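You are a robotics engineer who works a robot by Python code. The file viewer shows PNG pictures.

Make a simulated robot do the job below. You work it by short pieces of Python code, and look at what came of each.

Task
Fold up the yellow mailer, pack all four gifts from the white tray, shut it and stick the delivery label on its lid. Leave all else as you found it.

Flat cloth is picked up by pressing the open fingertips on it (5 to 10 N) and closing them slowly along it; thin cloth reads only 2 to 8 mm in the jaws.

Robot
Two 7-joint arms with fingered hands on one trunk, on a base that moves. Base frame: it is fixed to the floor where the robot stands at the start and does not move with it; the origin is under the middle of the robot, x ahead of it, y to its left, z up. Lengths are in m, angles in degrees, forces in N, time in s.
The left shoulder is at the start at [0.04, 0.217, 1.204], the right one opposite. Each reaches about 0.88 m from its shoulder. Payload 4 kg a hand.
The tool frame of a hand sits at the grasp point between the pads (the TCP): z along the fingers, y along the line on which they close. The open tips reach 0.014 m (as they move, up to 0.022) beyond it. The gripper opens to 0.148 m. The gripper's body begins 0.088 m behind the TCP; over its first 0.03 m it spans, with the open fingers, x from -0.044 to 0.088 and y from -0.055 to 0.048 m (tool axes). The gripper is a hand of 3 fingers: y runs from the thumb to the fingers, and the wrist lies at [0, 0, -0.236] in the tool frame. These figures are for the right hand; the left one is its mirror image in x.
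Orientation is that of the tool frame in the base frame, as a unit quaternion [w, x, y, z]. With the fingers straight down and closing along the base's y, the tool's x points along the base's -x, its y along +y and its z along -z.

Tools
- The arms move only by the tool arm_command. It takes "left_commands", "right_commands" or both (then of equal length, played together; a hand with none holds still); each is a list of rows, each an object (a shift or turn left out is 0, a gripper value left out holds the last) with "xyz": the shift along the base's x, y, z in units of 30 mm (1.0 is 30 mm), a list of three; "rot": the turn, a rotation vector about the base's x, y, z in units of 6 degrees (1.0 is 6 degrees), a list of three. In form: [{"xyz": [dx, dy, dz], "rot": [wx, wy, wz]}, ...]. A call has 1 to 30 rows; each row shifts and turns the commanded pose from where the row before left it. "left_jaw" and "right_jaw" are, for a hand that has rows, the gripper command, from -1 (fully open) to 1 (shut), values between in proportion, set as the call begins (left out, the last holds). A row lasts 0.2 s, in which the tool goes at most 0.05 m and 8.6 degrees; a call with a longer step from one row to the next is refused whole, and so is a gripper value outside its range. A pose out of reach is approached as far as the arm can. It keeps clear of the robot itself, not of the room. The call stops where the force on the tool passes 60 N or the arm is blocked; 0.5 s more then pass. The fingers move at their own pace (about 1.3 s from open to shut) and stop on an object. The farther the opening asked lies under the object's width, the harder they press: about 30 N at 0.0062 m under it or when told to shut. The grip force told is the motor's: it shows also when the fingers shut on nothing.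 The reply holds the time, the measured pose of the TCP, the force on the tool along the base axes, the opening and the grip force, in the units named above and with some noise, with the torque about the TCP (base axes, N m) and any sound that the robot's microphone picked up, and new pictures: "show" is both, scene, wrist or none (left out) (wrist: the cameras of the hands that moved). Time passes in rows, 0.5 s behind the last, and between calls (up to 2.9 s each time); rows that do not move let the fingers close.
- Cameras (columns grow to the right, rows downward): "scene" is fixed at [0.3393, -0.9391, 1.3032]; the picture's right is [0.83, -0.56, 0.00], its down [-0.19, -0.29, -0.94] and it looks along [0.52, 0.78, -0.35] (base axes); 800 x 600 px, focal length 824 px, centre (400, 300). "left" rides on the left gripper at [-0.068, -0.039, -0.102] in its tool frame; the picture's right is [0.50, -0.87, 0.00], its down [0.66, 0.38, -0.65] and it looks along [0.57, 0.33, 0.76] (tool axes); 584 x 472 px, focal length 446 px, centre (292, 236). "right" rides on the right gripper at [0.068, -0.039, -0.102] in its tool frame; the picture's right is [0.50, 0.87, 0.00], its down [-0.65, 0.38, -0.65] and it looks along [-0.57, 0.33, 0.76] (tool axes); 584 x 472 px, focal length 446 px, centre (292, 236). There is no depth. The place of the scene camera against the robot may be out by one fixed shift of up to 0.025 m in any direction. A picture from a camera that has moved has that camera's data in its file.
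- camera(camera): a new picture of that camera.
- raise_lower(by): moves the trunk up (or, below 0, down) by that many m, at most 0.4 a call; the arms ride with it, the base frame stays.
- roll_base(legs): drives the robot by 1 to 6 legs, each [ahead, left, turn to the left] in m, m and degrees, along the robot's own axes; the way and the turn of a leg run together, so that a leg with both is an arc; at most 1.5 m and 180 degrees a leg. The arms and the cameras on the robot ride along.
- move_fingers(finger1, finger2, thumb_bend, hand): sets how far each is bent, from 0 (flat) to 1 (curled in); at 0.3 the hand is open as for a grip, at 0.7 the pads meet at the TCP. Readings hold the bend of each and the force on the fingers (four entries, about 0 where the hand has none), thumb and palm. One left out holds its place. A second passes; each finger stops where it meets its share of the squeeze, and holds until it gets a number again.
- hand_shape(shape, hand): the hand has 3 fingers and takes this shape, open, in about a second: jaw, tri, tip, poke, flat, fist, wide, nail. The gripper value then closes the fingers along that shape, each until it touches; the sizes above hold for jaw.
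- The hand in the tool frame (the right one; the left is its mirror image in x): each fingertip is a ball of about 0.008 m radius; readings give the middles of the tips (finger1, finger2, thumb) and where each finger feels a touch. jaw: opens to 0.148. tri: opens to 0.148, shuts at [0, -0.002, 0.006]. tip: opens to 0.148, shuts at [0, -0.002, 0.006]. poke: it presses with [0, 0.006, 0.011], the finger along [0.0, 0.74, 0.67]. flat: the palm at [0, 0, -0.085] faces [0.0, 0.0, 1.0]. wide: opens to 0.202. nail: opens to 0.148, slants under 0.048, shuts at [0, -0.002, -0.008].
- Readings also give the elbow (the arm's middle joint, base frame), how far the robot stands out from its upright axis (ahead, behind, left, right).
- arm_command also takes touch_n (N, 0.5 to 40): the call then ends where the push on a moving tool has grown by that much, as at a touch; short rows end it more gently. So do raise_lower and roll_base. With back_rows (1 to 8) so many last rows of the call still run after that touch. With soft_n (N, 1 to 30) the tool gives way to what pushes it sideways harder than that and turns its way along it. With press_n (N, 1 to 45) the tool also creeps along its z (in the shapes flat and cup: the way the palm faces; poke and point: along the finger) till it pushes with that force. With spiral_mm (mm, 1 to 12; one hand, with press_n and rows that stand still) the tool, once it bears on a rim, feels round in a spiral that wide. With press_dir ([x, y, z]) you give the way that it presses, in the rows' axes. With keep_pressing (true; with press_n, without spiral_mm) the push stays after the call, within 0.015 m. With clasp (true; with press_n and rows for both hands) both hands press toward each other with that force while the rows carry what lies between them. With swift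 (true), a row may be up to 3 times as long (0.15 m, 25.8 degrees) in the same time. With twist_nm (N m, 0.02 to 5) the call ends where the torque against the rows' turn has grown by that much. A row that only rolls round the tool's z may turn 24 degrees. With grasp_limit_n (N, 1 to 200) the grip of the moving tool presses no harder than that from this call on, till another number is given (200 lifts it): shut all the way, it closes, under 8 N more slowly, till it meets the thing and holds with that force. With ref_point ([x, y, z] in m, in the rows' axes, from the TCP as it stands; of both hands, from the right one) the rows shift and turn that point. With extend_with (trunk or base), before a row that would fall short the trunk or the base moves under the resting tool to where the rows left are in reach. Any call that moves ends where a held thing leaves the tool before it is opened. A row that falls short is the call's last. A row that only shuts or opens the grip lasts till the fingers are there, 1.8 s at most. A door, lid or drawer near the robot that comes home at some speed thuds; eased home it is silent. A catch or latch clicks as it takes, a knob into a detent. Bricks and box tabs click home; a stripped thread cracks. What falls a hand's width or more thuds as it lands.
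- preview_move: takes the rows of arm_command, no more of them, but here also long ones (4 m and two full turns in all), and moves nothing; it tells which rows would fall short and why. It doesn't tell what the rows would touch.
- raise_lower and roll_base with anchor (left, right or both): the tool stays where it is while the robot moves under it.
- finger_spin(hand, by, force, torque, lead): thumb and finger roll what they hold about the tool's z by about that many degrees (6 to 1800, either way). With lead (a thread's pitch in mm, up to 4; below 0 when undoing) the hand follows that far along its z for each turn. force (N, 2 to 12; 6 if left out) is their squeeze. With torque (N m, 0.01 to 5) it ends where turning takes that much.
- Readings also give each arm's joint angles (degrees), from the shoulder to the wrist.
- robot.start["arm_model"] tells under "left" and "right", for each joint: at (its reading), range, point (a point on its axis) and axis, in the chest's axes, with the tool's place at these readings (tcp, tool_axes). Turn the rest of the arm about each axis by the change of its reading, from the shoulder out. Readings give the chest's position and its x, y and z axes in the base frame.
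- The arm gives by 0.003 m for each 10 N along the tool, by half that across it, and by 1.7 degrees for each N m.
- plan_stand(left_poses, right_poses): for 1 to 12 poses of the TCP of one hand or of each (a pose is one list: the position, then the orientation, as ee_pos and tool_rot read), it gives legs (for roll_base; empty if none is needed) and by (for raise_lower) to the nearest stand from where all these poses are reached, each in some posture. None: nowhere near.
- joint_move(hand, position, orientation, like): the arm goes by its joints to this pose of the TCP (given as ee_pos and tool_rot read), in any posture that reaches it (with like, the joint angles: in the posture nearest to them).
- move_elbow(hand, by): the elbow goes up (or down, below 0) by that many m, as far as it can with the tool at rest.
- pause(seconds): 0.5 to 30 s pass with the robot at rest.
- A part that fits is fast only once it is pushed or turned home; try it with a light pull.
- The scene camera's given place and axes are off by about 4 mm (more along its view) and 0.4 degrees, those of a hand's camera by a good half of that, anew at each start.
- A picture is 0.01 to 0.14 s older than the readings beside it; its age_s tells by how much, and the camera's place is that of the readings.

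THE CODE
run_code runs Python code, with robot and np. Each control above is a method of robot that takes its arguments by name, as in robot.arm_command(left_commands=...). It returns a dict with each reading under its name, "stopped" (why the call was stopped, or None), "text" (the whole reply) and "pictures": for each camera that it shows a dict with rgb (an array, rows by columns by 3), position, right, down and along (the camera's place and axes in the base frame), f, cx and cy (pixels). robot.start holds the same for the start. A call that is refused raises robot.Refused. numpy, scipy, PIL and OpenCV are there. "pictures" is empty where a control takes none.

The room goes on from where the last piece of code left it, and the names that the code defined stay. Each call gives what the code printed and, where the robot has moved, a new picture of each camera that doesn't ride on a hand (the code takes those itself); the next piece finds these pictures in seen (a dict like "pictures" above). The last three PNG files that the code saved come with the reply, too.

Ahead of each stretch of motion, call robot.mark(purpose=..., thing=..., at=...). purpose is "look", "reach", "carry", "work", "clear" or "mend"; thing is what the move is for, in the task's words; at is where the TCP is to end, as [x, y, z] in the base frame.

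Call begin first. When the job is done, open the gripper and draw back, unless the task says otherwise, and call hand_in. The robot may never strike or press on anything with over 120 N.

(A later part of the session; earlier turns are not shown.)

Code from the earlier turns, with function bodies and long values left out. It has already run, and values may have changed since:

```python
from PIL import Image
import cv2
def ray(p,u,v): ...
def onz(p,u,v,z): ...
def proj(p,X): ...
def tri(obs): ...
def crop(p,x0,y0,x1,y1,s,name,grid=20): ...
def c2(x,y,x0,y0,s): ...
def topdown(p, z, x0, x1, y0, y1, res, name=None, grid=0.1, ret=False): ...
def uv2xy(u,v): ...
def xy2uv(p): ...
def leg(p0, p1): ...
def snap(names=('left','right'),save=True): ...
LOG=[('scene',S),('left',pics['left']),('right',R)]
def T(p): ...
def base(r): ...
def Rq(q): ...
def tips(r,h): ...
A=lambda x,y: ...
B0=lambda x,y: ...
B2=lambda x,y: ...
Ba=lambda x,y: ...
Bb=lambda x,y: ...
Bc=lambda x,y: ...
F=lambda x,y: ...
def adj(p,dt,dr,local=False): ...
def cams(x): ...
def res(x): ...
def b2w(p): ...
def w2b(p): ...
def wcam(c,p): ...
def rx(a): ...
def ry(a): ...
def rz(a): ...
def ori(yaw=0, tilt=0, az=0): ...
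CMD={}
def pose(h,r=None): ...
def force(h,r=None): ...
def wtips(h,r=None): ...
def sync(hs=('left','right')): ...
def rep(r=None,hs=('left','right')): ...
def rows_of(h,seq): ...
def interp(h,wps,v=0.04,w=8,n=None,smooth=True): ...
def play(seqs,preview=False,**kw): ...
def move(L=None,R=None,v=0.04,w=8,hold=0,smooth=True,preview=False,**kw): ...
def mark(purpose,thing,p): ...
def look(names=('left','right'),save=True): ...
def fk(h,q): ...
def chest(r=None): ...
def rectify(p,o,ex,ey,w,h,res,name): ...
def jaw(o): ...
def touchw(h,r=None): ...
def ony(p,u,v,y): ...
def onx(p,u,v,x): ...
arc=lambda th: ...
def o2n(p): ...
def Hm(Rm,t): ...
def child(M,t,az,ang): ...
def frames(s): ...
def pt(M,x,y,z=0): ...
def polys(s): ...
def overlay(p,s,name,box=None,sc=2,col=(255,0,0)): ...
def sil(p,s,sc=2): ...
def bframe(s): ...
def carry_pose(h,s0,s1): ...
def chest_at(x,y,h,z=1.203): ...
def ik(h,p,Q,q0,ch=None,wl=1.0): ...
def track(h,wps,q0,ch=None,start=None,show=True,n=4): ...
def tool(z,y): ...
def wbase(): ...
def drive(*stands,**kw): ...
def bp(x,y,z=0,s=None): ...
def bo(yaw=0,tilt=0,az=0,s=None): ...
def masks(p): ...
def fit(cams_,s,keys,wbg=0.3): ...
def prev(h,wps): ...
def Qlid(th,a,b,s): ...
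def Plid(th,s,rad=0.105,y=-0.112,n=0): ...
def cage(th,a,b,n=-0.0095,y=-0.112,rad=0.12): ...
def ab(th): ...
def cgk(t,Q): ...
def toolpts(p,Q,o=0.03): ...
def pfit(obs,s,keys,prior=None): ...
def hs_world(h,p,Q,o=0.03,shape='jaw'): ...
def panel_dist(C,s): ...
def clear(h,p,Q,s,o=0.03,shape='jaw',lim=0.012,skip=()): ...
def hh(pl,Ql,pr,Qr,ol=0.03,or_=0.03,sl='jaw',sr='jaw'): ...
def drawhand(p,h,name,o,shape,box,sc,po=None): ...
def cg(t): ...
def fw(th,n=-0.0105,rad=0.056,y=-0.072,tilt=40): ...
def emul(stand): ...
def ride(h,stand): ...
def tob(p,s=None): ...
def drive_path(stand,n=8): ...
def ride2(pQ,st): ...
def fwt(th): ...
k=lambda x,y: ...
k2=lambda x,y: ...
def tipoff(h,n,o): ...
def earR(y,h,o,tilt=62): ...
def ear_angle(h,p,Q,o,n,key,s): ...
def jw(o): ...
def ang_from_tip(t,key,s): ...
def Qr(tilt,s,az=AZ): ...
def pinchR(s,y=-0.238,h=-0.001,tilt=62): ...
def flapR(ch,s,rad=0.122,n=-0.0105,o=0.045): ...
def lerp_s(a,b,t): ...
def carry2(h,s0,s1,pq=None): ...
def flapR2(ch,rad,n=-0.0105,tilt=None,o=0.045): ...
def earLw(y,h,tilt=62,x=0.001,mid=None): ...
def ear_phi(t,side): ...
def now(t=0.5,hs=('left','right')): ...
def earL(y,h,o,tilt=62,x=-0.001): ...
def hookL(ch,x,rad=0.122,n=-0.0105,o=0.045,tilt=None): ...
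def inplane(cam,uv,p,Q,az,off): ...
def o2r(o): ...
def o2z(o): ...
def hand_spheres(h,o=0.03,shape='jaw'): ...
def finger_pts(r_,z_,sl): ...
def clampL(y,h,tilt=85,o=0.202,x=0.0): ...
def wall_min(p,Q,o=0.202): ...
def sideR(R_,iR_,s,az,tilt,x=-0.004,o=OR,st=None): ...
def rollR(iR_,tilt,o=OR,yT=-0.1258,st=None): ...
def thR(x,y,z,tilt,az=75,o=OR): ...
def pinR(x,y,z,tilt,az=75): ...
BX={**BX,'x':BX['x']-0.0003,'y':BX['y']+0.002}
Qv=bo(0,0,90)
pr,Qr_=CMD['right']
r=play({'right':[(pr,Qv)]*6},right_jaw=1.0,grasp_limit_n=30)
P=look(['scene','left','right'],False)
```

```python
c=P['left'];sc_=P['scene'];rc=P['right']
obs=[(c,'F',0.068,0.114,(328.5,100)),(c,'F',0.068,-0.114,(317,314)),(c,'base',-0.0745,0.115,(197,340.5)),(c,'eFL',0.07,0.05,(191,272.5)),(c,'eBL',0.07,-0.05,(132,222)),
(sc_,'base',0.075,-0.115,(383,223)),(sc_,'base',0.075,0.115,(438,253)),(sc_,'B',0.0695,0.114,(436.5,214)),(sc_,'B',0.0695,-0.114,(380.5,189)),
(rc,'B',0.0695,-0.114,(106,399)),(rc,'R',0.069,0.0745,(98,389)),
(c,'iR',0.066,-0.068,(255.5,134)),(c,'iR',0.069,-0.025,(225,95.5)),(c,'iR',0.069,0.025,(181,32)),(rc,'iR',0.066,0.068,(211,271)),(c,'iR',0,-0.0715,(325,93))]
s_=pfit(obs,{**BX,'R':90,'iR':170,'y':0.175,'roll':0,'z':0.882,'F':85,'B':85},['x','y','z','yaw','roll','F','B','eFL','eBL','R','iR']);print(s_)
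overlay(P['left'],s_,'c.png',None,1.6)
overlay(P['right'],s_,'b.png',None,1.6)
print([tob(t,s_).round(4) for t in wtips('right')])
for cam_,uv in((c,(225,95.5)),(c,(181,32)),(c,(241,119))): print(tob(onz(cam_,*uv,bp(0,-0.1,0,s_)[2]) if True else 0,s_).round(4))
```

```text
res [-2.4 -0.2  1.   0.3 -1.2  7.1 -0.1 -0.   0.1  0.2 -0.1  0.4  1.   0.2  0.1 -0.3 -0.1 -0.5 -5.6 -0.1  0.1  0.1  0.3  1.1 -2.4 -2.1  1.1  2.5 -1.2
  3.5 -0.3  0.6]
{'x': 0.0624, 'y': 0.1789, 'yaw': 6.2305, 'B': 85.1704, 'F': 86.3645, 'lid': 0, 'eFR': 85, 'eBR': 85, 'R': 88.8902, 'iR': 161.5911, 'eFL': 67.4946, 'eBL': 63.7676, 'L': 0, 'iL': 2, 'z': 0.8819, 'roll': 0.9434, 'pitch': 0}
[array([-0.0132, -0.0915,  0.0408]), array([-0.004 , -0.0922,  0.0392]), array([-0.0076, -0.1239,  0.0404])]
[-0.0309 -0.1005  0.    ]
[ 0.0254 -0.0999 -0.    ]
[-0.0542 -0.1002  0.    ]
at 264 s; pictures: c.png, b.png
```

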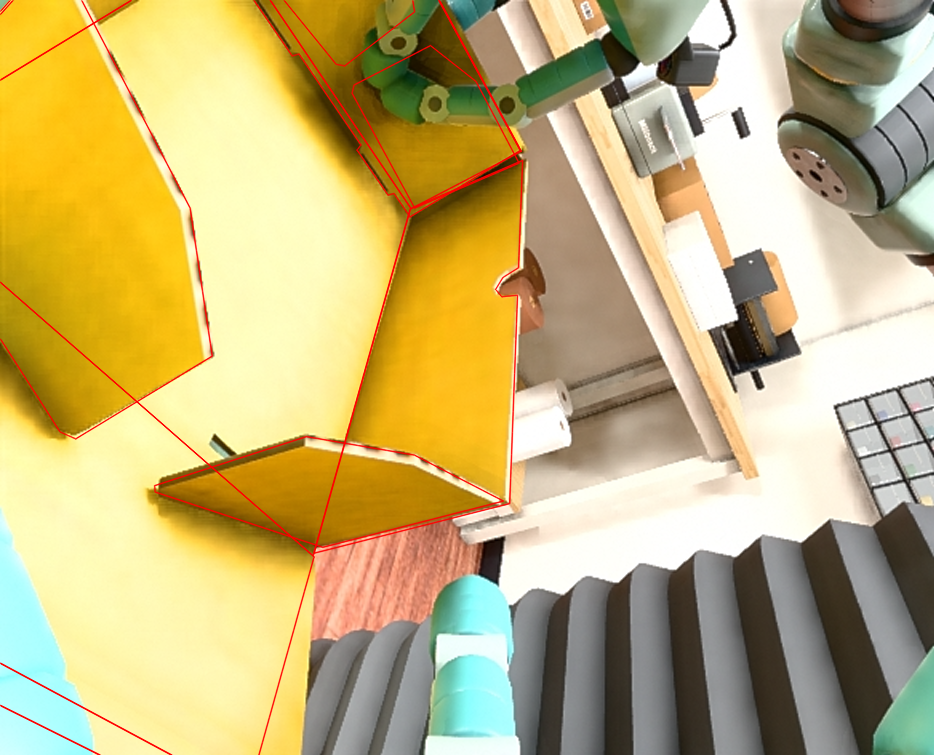

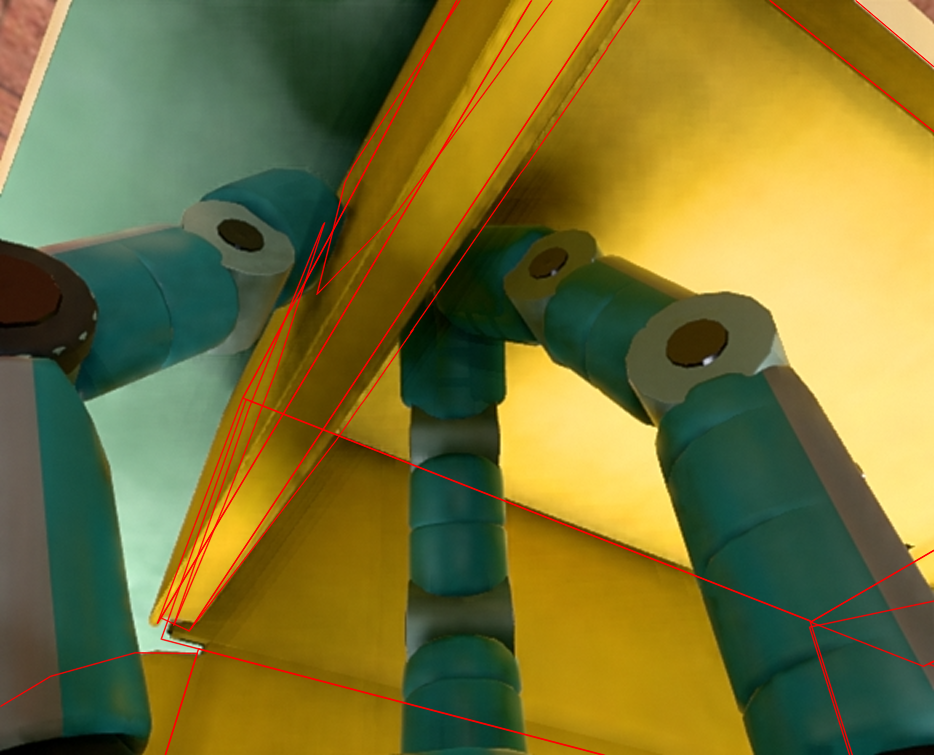

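```python
BX={**s_,'roll':0,'z':0.882,'iR':172,'R':90,'L':12,'iL':5}
p0,Q0=CMD['right'];Rx_=bframe(BX)[:3,:3]
Q1=Rx_@rx(7)@Rx_.T@Q0;p1=p0+[0,0,0.003]
mark('work','right side wall of the yellow mailer',p1)
r=move(R=[(p1,Q1)],w=1.8,hold=3)
rep(hs=('right',));print([tob(t).round(4) for t in wtips('right')])
P=look(['scene','left','right'],False)
crop(P['left'],140,0,340,150,5,'a.png')
crop(P['right'],80,0,420,420,2,'b.png')
```

```text
R p [0.0673 0.0863 0.9257] z [-0.02  0.13 -0.99] y [-0.12  0.98  0.13] F [ 0.1 -0.1  0.3] M [0.1  0.04 0.  ] open 0.0202 grip 30.2 wide [0.72, 0.72, 0.57] ff [0.1, 0.0, 0.0, 0.0, 21.3, 0.0]
   tips [[0.0629, 0.083, 0.9198], [0.0726, 0.0841, 0.9193], [0.0709, 0.0581, 0.9184]] elbow [-0.146 -0.124  1.128] q [65.7, 16.1, -63.5, 72.9, 106.8, -116.9, -11.7]
t | 266.1 | chest | [-0.497  0.188  1.263] | left_mean force: [-0.11, -0.24, -0.22] | right_mean force: [-0.32, 0.09, 0.62] | right_touch: [-, -, [0.0001, -0.0238, 0.0043]] | right joints allow a turn about the tool's z of: [190.0, -160.0]
[array([-0.0099, -0.0953,  0.0378]), array([-0.0002, -0.0953,  0.0373]), array([-0.0047, -0.121 ,  0.0364])]
at 266 s; pictures: scene, a.png, b.png
```

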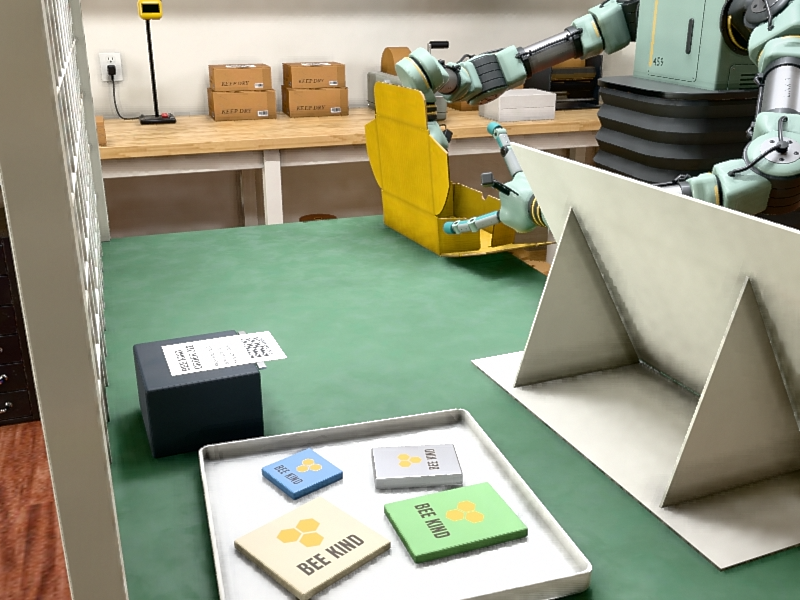

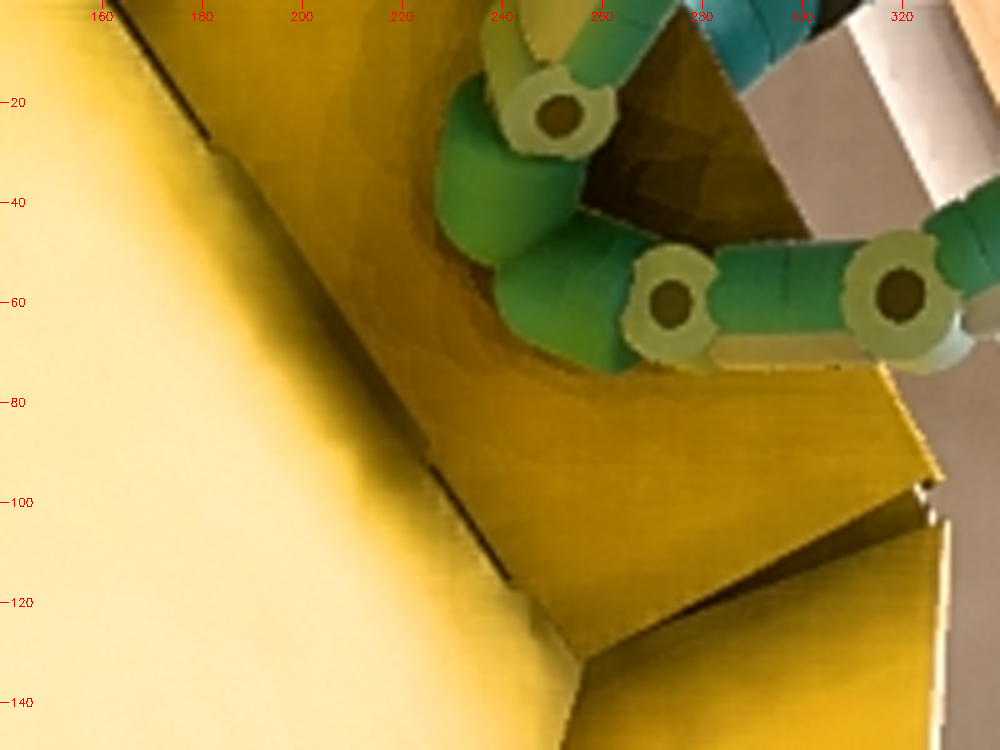

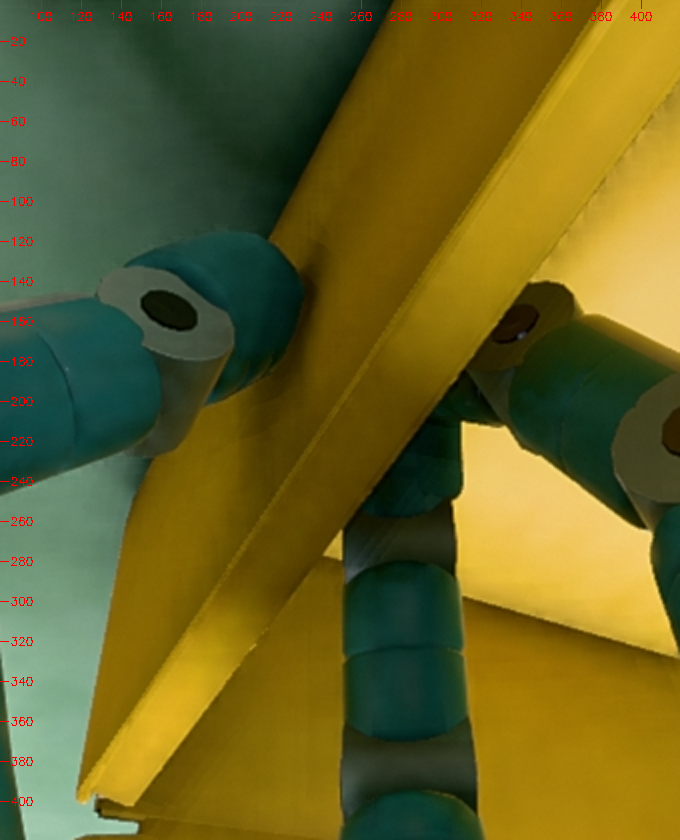

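```python
def tabY(cam,uv,s): return tob(onz(cam,*uv,bp(0,-0.1,0,s)[2]),s).round(4)
crop(P['left'],100,200,360,400,4,'a.png')
crop(P['scene'],350,160,570,280,4.5,'c.png',10)
for uv in ((225,92),(181,29),(241.5,116.5)): print(tabY(P['left'],uv,BX))
overlay(P['right'],{**BX,'R':93,'iR':176,'F':83.5,'B':83.5},'b.png',None,1.6)
```

```text
[-0.029  -0.1018  0.    ]
[ 0.0267 -0.1004  0.    ]
[-0.053  -0.1013  0.    ]
at 266 s; pictures: a.png, c.png, b.png
```

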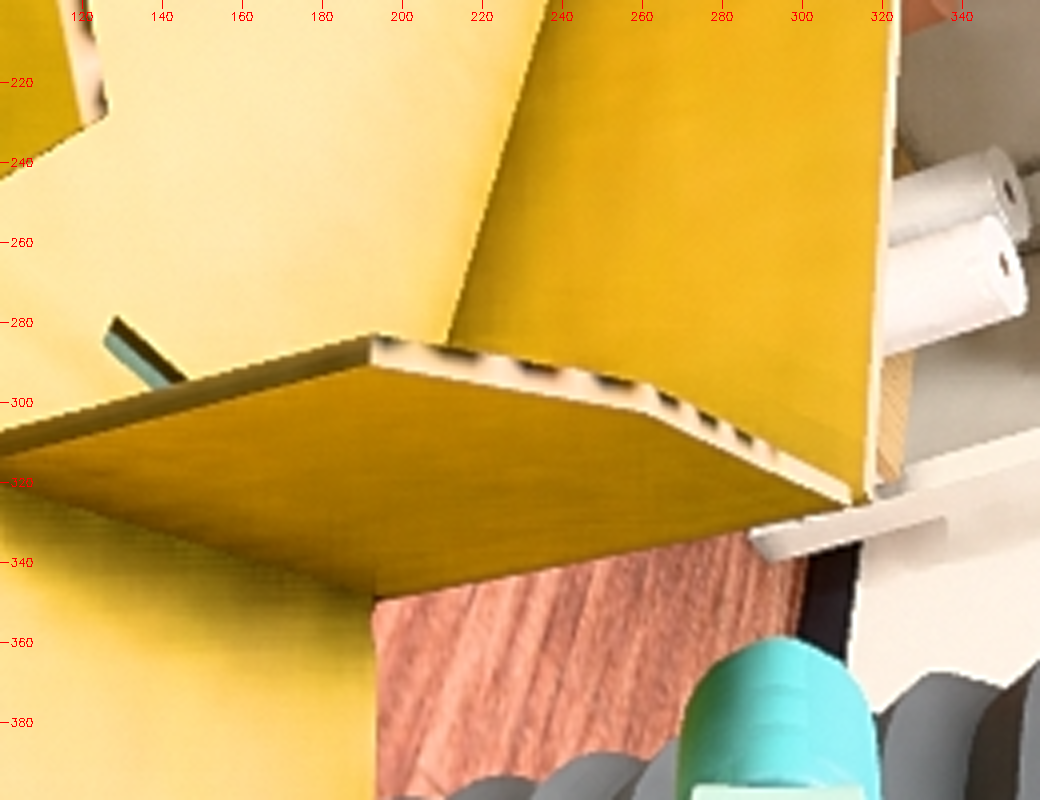

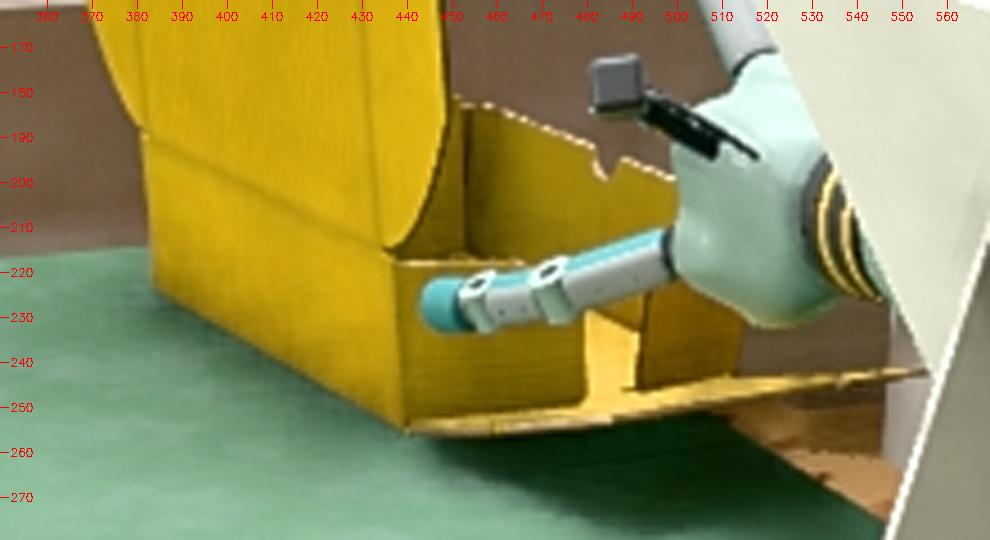

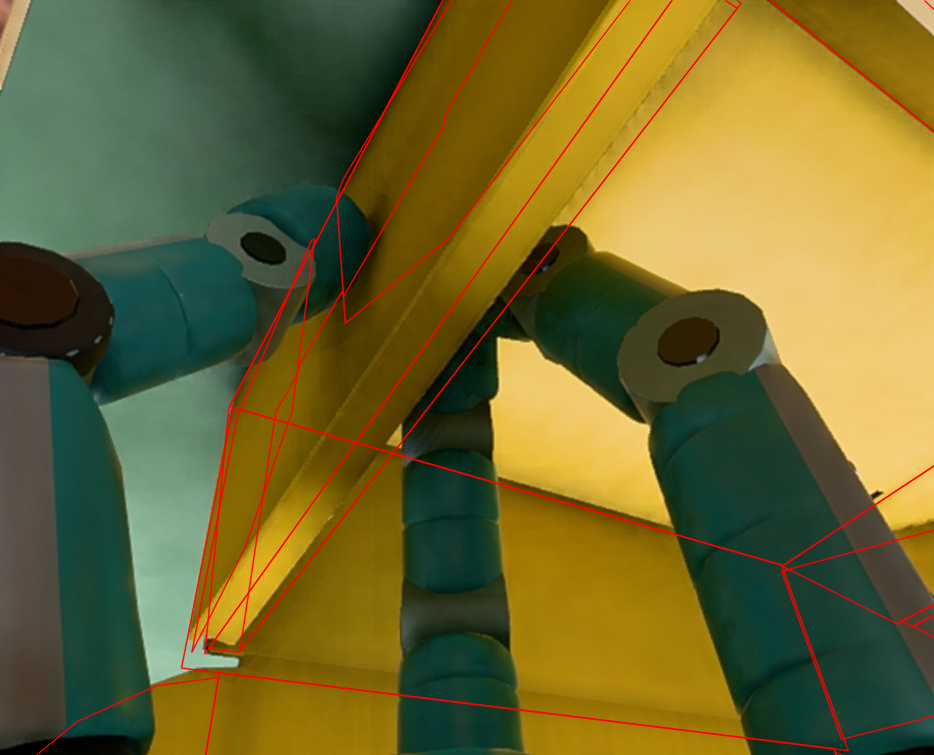

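```python
c=P['left'];sc_=P['scene'];rc=P['right']
obs=[(c,'F',0.068,0.114,(329.3,104)),(c,'F',0.068,-0.114,(316,324)),(c,'base',-0.0745,0.115,(193,349)),(c,'base',-0.024,0.1075,(128.5,278.5)),(c,'eFL',0.07,0.05,(192,283.5)),(c,'eBL',0.07,-0.05,(126,228)),
(sc_,'base',0.076,-0.116,(383.5,223.3)),(sc_,'base',0.076,0.115,(439.5,254.5)),(sc_,'B',0.0695,0.114,(436.5,215.5)),(sc_,'B',0.0695,-0.114,(380.5,189.5)),
(rc,'R',0.069,0.0745,(124,398))]
s_=pfit(obs,{**BX,'R':93,'iR':176,'F':83.5,'B':83.5},['x','y','yaw','F','B','eFL','eBL','R']);print(s_)
for uv in ((225,92),(181,29),(241.5,116.5)): print(tabY(P['left'],uv,s_))
print([tob(t,s_).round(4) for t in wtips('right')])
overlay(P['left'],s_,'c.png',(140,0,340,150),5)
overlay(P['right'],s_,'b.png',None,1.6)
```

```text
res [ 0.5  0.4  0.4 -0.5 -0.   2.7  0.5 -0.1 -0.1 -0.  -0.1 -0.3 -0.1 -1.1 -0.4 -0.3  0.5 -0.6  0.8 -1.9 -0.1  6.2]
{'x': 0.0605, 'y': 0.1792, 'yaw': 5.8925, 'B': 84.3726, 'F': 84.733, 'lid': 0, 'eFR': 85, 'eBR': 85, 'R': 91.3264, 'iR': 176, 'eFL': 66.8534, 'eBL': 63.818, 'L': 12, 'iL': 5, 'z': 0.882, 'roll': 0, 'pitch': 0}
[-0.0265 -0.1024  0.    ]
[ 0.0292 -0.1007  0.    ]
[-0.0506 -0.1021  0.    ]
[array([-0.0074, -0.0959,  0.0378]), array([ 0.0023, -0.0958,  0.0373]), array([-0.0021, -0.1215,  0.0364])]
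at 266 s; pictures: c.png, b.png
```

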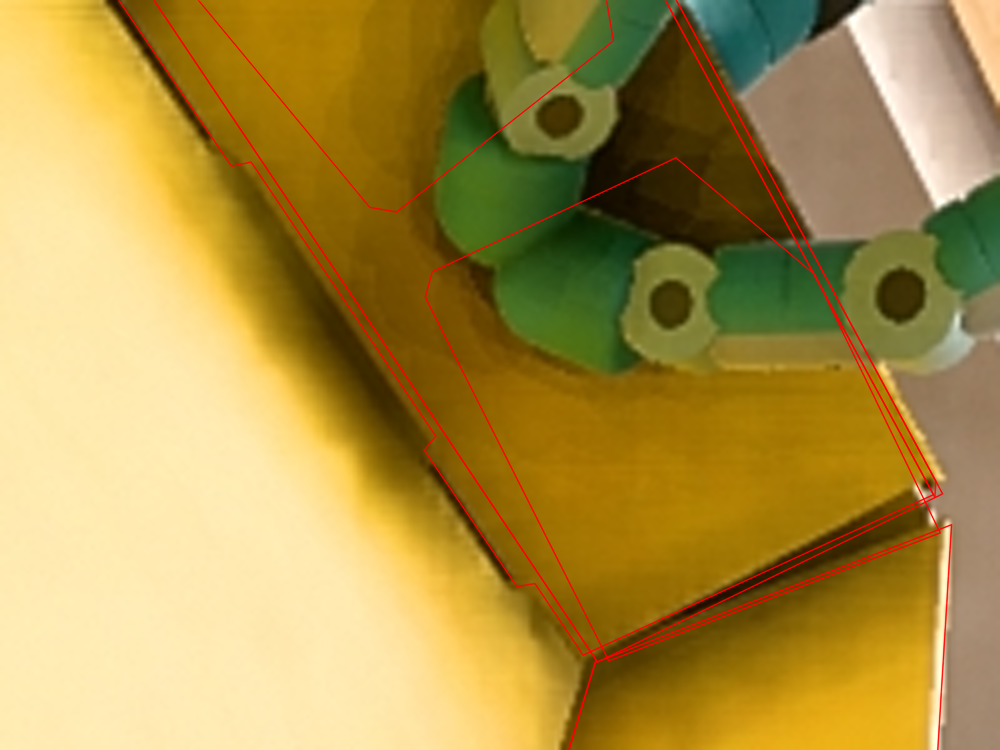

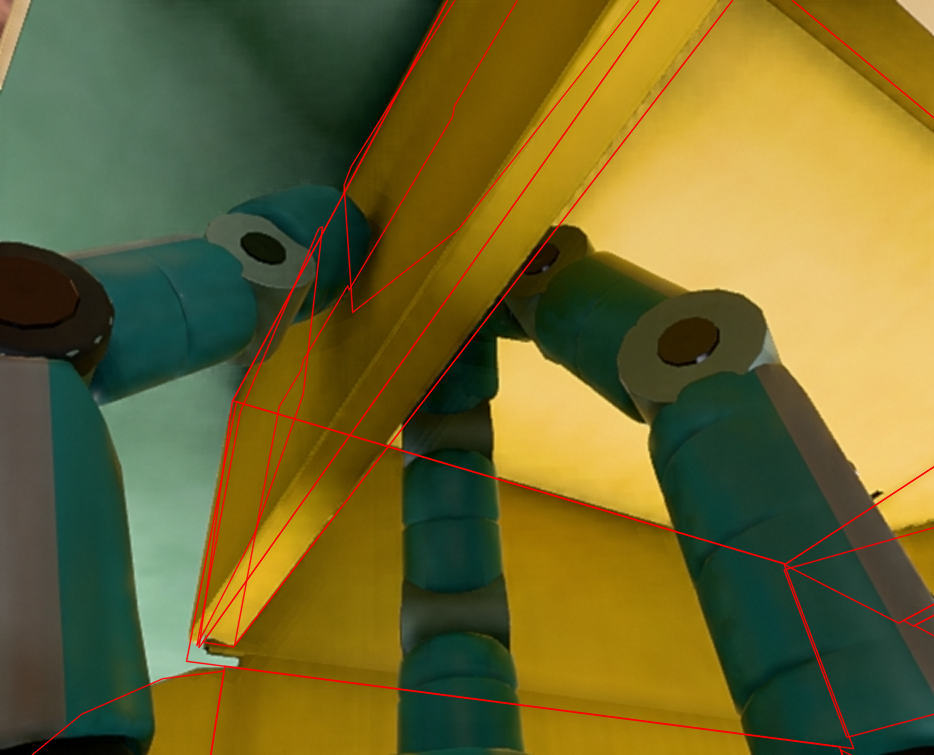

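```python
BX=dict(s_)
p0,Q0=CMD['right'];Rx_=bframe(BX)[:3,:3]
Q1=Rx_@rx(7)@Rx_.T@Q0;p1=p0+[0,0,0.0015]
mark('work','right side wall of the yellow mailer',p1)
r=move(R=[(p1,Q1)],w=1.8,hold=3)
rep(hs=('right',));print([tob(t).round(4) for t in wtips('right')])
P=look(['scene','left','right'],False)
crop(P['left'],140,0,340,150,5,'a.png')
crop(P['right'],80,0,420,420,2,'b.png')
```

```text
R p [0.0657 0.0869 0.9273] z [-0.03  0.25 -0.97] y [-0.12  0.96  0.26] F [0.5 0.4 0. ] M [-0.01 -0.    0.01] open 0.0178 grip 30.0 wide [0.72, 0.72, 0.58] ff [0.1, 0.0, 0.1, 0.0, 20.6, 0.0]
   tips [[0.061, 0.0832, 0.9204], [0.0709, 0.0855, 0.9207], [0.0685, 0.0637, 0.9183]] elbow [-0.153 -0.136  1.117] q [63.5, 18.0, -59.3, 73.0, 108.2, -113.3, -17.0]
t | 267.8 | chest | [-0.497  0.188  1.263] | left_mean force: [-0.23, -0.02, 0.12] | right_mean force: [0.14, -0.27, -0.01] | right_touch: [-, -, [-0.001, -0.0208, 0.0048]] | right joints allow a turn about the tool's z of: [200.0, -160.0]
[array([-0.0093, -0.0955,  0.0384]), array([ 0.0008, -0.0943,  0.0387]), array([-0.004 , -0.1157,  0.0363])]
at 268 s; pictures: scene, a.png, b.png
```

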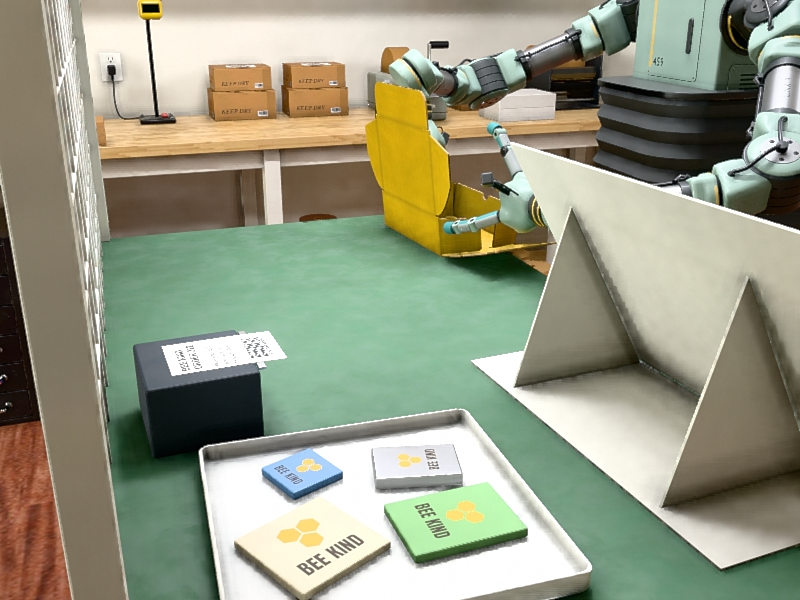

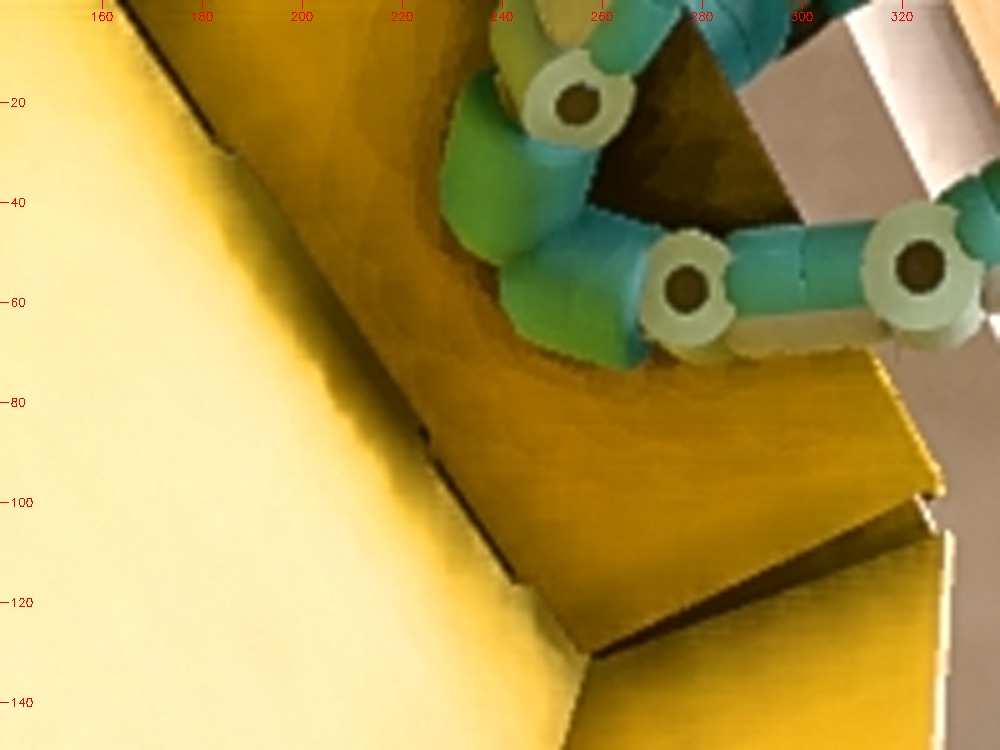

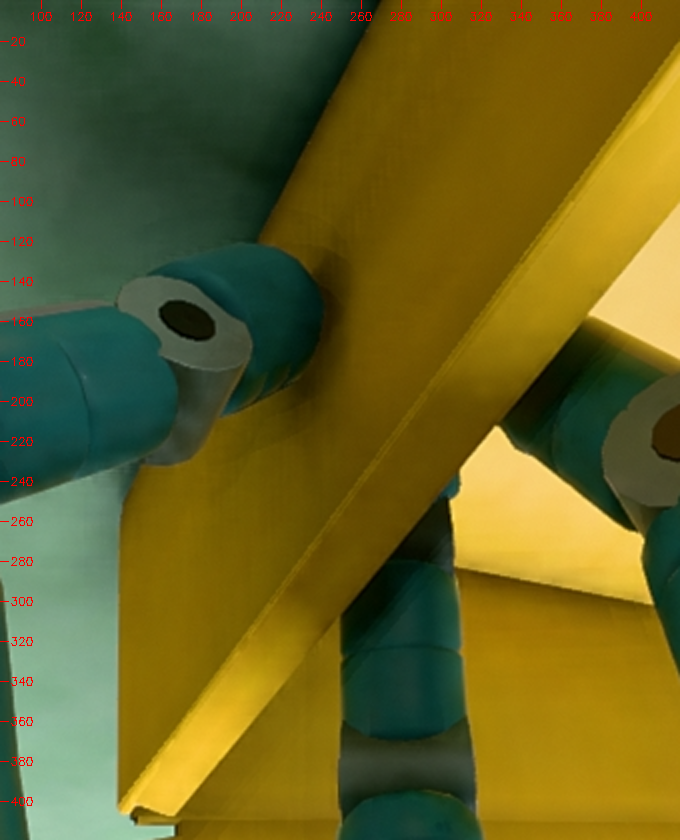

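```python
p0,Q0=CMD['right'];Rx_=bframe(BX)[:3,:3]
Q1=Rx_@rx(-15)@Rx_.T@Q0;p1=p0+[0,0,-0.0065]
mark('work','right side wall of the yellow mailer',p1)
r=move(R=[(p1,Q1)],w=2.5,hold=2)
rep(hs=('right',));print([tob(t).round(4) for t in wtips('right')])
P=look(['scene','left','right'],False)
crop(P['left'],140,0,340,150,5,'a.png')
crop(P['right'],80,0,420,420,2,'b.png')
```

```text
R p [0.0669 0.088  0.9219] z [-0. -0. -1.] y [-0.13  0.99 -0.  ] F [1.1 0.7 2.7] M [ 0.09 -0.01  0.02] open 0.0171 grip 29.8 wide [0.72, 0.72, 0.58] ff [0.0, 0.0, 0.0, 0.0, 21.4, 0.0]
   tips [[0.063, 0.0823, 0.9173], [0.0712, 0.0838, 0.9175], [0.0698, 0.0633, 0.9193]] elbow [-0.138 -0.107  1.137] q [68.0, 13.4, -68.7, 71.9, 105.5, -120.5, -6.4]
t | 269.8 | chest | [-0.497  0.188  1.263] | left_mean force: [0.18, 0.47, -0.14] | right_mean force: [-0.41, -0.38, 2.61] | right_touch: [-, -, [-0.0003, -0.019, 0.0023]] | right joints allow a turn about the tool's z of: [190.0, -170.0]
[array([-0.0074, -0.0966,  0.0353]), array([ 0.0009, -0.096 ,  0.0355]), array([-0.0026, -0.1163,  0.0373])]
at 270 s; pictures: scene, a.png, b.png
```

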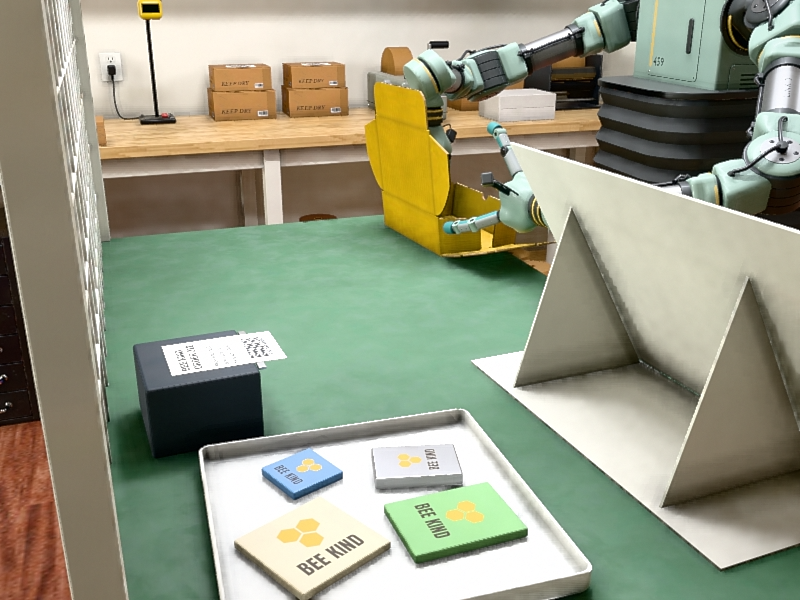

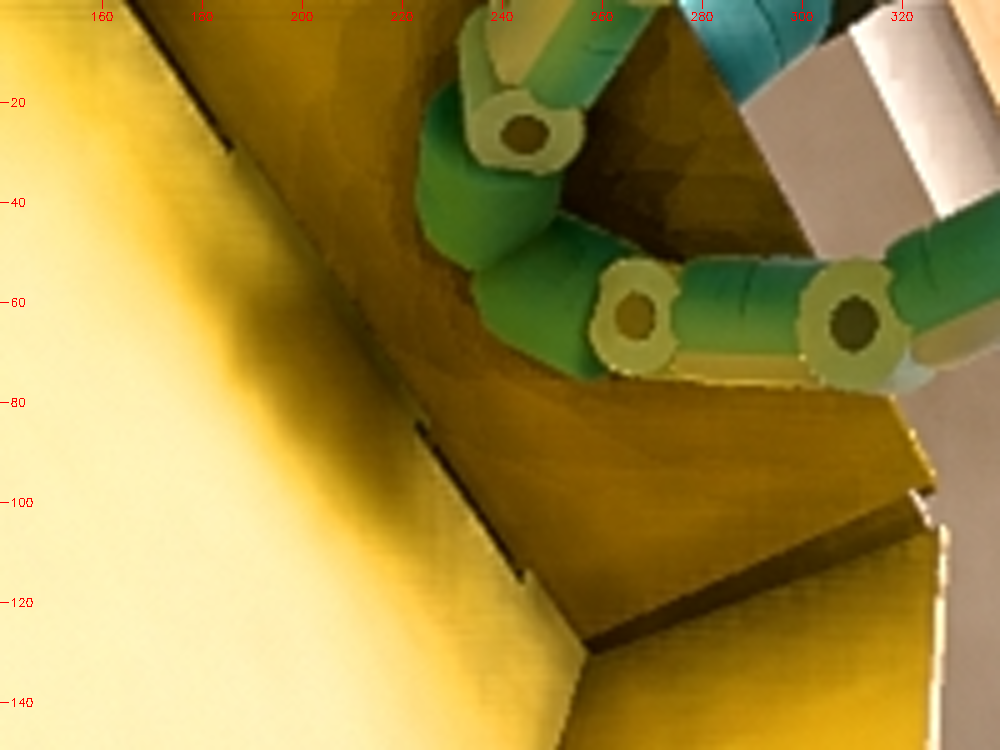

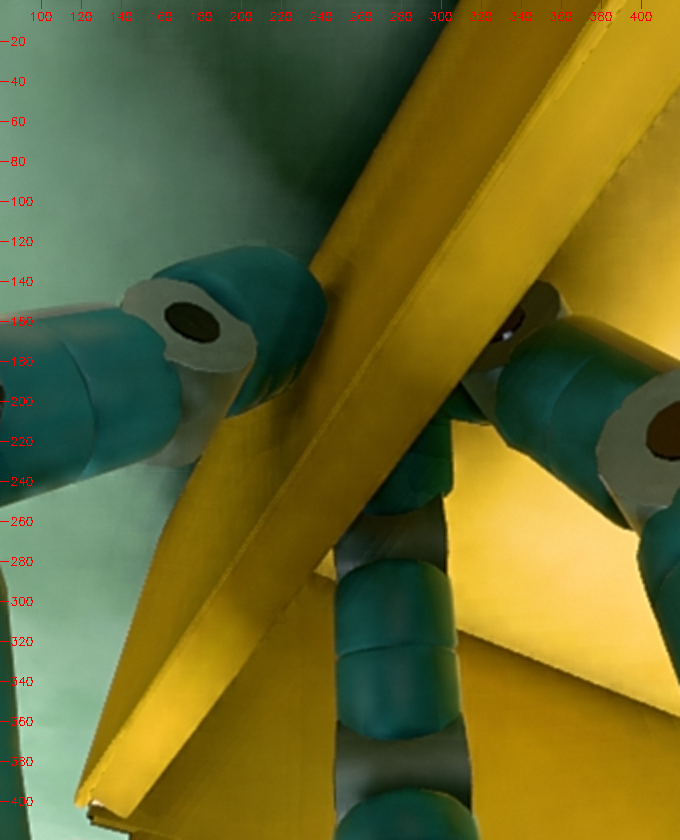

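```python
p0,Q0=CMD['right']
Q1=Rx_@rx(-4)@Rx_.T@Q0
mark('work','right side wall of the yellow mailer',p0+[0,0,-0.004])
sq=interp('right',[(p0,Q1)],w=1.2,smooth=False)
r=play({'right':sq+[sq[-1]]*3},press_n=14,press_dir=[0,0,-1])
rep(hs=('right',));print([tob(t).round(4) for t in wtips('right')])
P=look(['scene','left','right'],False)
crop(P['left'],140,0,340,150,5,'a.png')
crop(P['right'],80,0,420,420,2,'b.png')
```

```text
R p [0.0669 0.0876 0.9203] z [ 0.01 -0.07 -1.  ] y [-0.13  0.99 -0.07] F [-1.5  0.7 12.6] M [ 0.    0.02 -0.01] open 0.0168 grip 30.0 wide [0.72, 0.72, 0.58] ff [0.0, 0.0, 0.0, 0.0, 23.9, 0.0]
   tips [[0.0631, 0.0816, 0.9161], [0.0713, 0.0831, 0.9162], [0.0698, 0.0627, 0.9194]] elbow [-0.137 -0.095  1.143] q [68.9, 11.5, -71.1, 70.5, 104.8, -122.4, -4.4]
t | 271.5 | chest | [-0.499  0.189  1.263] | left_mean force: [-0.33, -0.05, -0.19] | right_mean force: [2.16, -1.32, 13.2] | right_touch: [-, -, [0.0001, -0.0213, 0.0034]] | right joints allow a turn about the tool's z of: [180.0, -170.0]
[array([-0.0075, -0.0973,  0.0341]), array([ 0.0008, -0.0967,  0.0342]), array([-0.0027, -0.1168,  0.0374])]
at 271 s; pictures: scene, a.png, b.png
```

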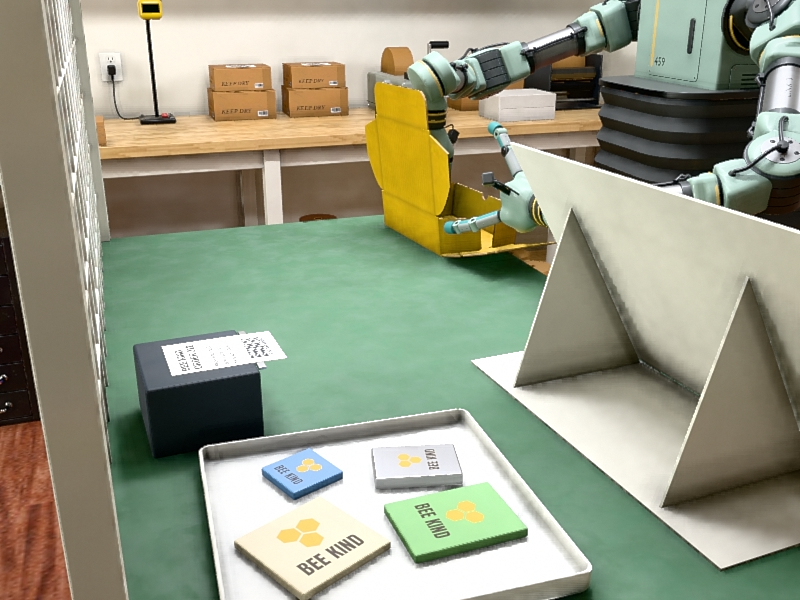

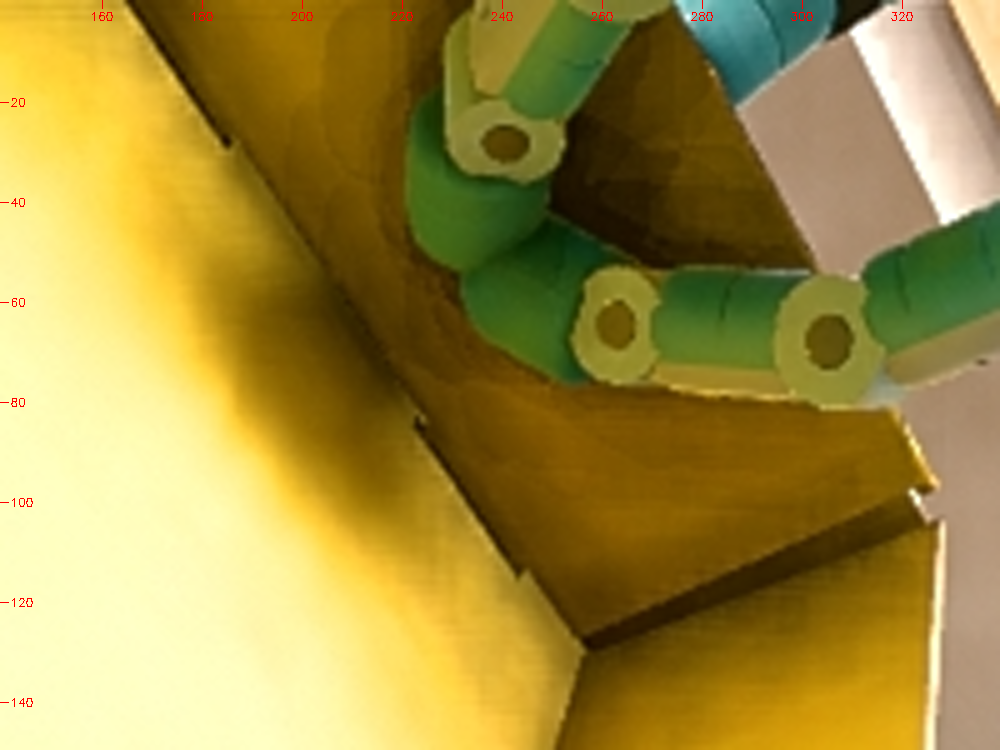

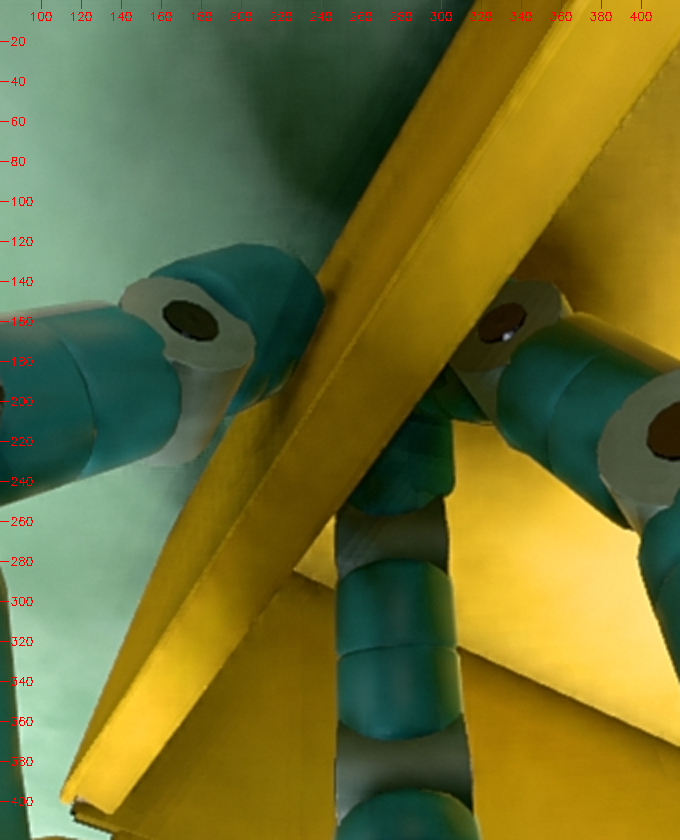

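```python
sync(['right']);p0,Q0=CMD['right']
mark('work','right side wall of the yellow mailer',p0+[0,0,-0.008])
r=play({'right':[(p0+[0,0,-0.001*k],Q0) for k in range(1,9)]},right_jaw=1.0,grasp_limit_n=9)
rep(hs=('right',));print([tob(t).round(4) for t in wtips('right')])
P=look(['scene','left','right'],False)
crop(P['left'],140,0,340,150,5,'a.png')
crop(P['right'],80,0,420,420,2,'b.png')
```

```text
R p [0.0669 0.0873 0.9074] z [ 0.   -0.08 -1.  ] y [-0.13  0.99 -0.08] F [-1.2  0.3  3.5] M [-0.05 -0.   -0.01] open 0.0146 grip 9.0 wide [0.71, 0.71, 0.58] ff [0.0, 0.0, 0.0, 0.1, 3.8, 0.0]
   tips [[0.0625, 0.0822, 0.9009], [0.0723, 0.083, 0.9016], [0.0703, 0.0613, 0.9058]] elbow [-0.138 -0.091  1.136] q [67.7, 11.2, -71.2, 69.8, 102.9, -121.3, -5.4]
t | 273.3 | chest | [-0.498  0.19   1.262] | right_touch: [-, -, [0.0001, -0.0202, 0.0038]] | right joints allow a turn about the tool's z of: [180.0, -170.0]
[array([-0.008 , -0.0967,  0.0189]), array([ 0.0019, -0.0969,  0.0196]), array([-0.0023, -0.1183,  0.0238])]
at 273 s; pictures: scene, a.png, b.png
```

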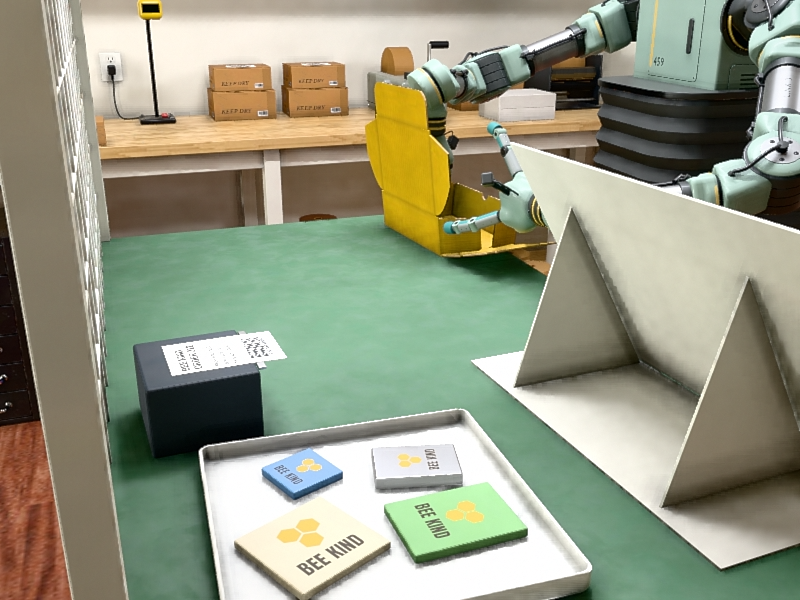

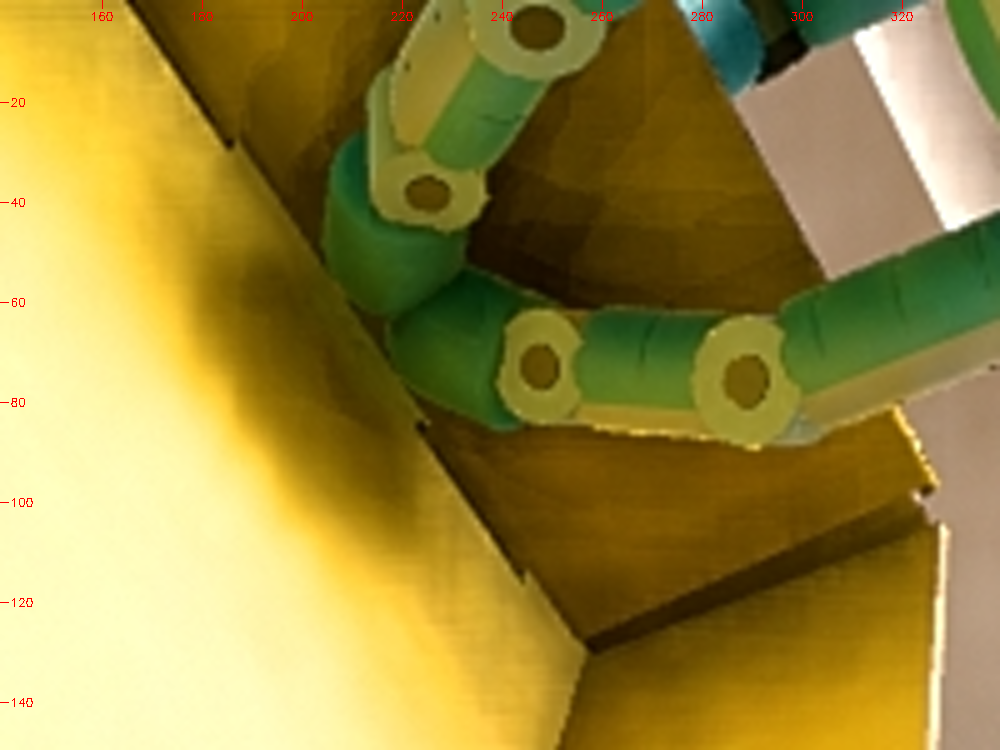

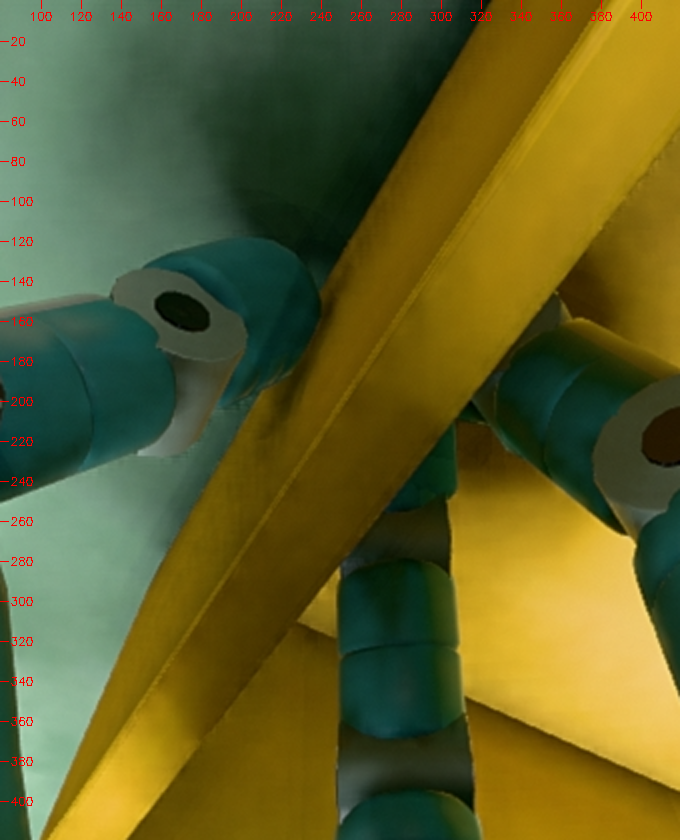

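```python
BX={**BX,'y':BX['y']+0.004,'R':91,'iR':180}
sync(['right']);p0,Q0=CMD['right'];print(tob(p0))
def say(r):
    for l in r['text'].split('\n'):
        if any(k in l.lower() for k in('sound','click','heard','micro','thud')): print('>>',l)
_look=look
def look(names=('left','right'),save=True):
    o={}
    for c in names:
        rr_=robot.camera(camera=c)
        if rr_['text'].strip()!='taken': print('cam:',rr_['text'])
        p=rr_['pictures'][c];LOG.append((c,p));o[c]=wcam(c,p)
        if save: Image.fromarray(p['rgb']).save(c+'.png')
    return o
pu=bp(-0.002,-0.106,0.094)
mark('work','right side wall of the yellow mailer',pu)
r=play({'right':[(p0+Rx_@[0,-0.002,0.001],Q0),(p0+Rx_@[0,-0.003,0.006],Q0)]+interp('right',[(p0+Rx_@[0,-0.003,0.02],Q0),(pu,Qv)],0.02,smooth=False)[0:]},right_jaw=jw(0.04))
rep(hs=('right',));print([tob(t).round(4) for t in wtips('right')])
P=look(['scene','left','right'],False)
crop(P['left'],140,0,340,150,5,'a.png')
overlay(P['right'],BX,'b.png',None,1.6)
```

```text
[-0.0034 -0.0961  0.0254]
R p [0.0684 0.0763 0.9734] z [-0.    0.02 -1.  ] y [-0.12  0.99  0.02] F [ 0.   0.7 -1. ] M [ 0.01  0.   -0.01] open 0.041 grip 0.0 wide [0.59, 0.59, 0.59] ff [0.1, 0.0, 0.0, 0.1, 0.1, 0.0]
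   tips [[0.0422, 0.0872, 0.9668], [0.0902, 0.0936, 0.9675], [0.0719, 0.049, 0.9669]] elbow [-0.134 -0.125  1.173] q [73.4, 16.1, -69.2, 75.0, 114.0, -124.1, -2.9]
t | 275.1 | chest | [-0.497  0.19   1.262] | right joints allow a turn about the tool's z of: [210.0, -180.0]
[array([-0.028 , -0.0937,  0.0848]), array([ 0.0203, -0.0922,  0.0855]), array([-0.0024, -0.1346,  0.0849])]
at 275 s; pictures: scene, a.png, b.png
```

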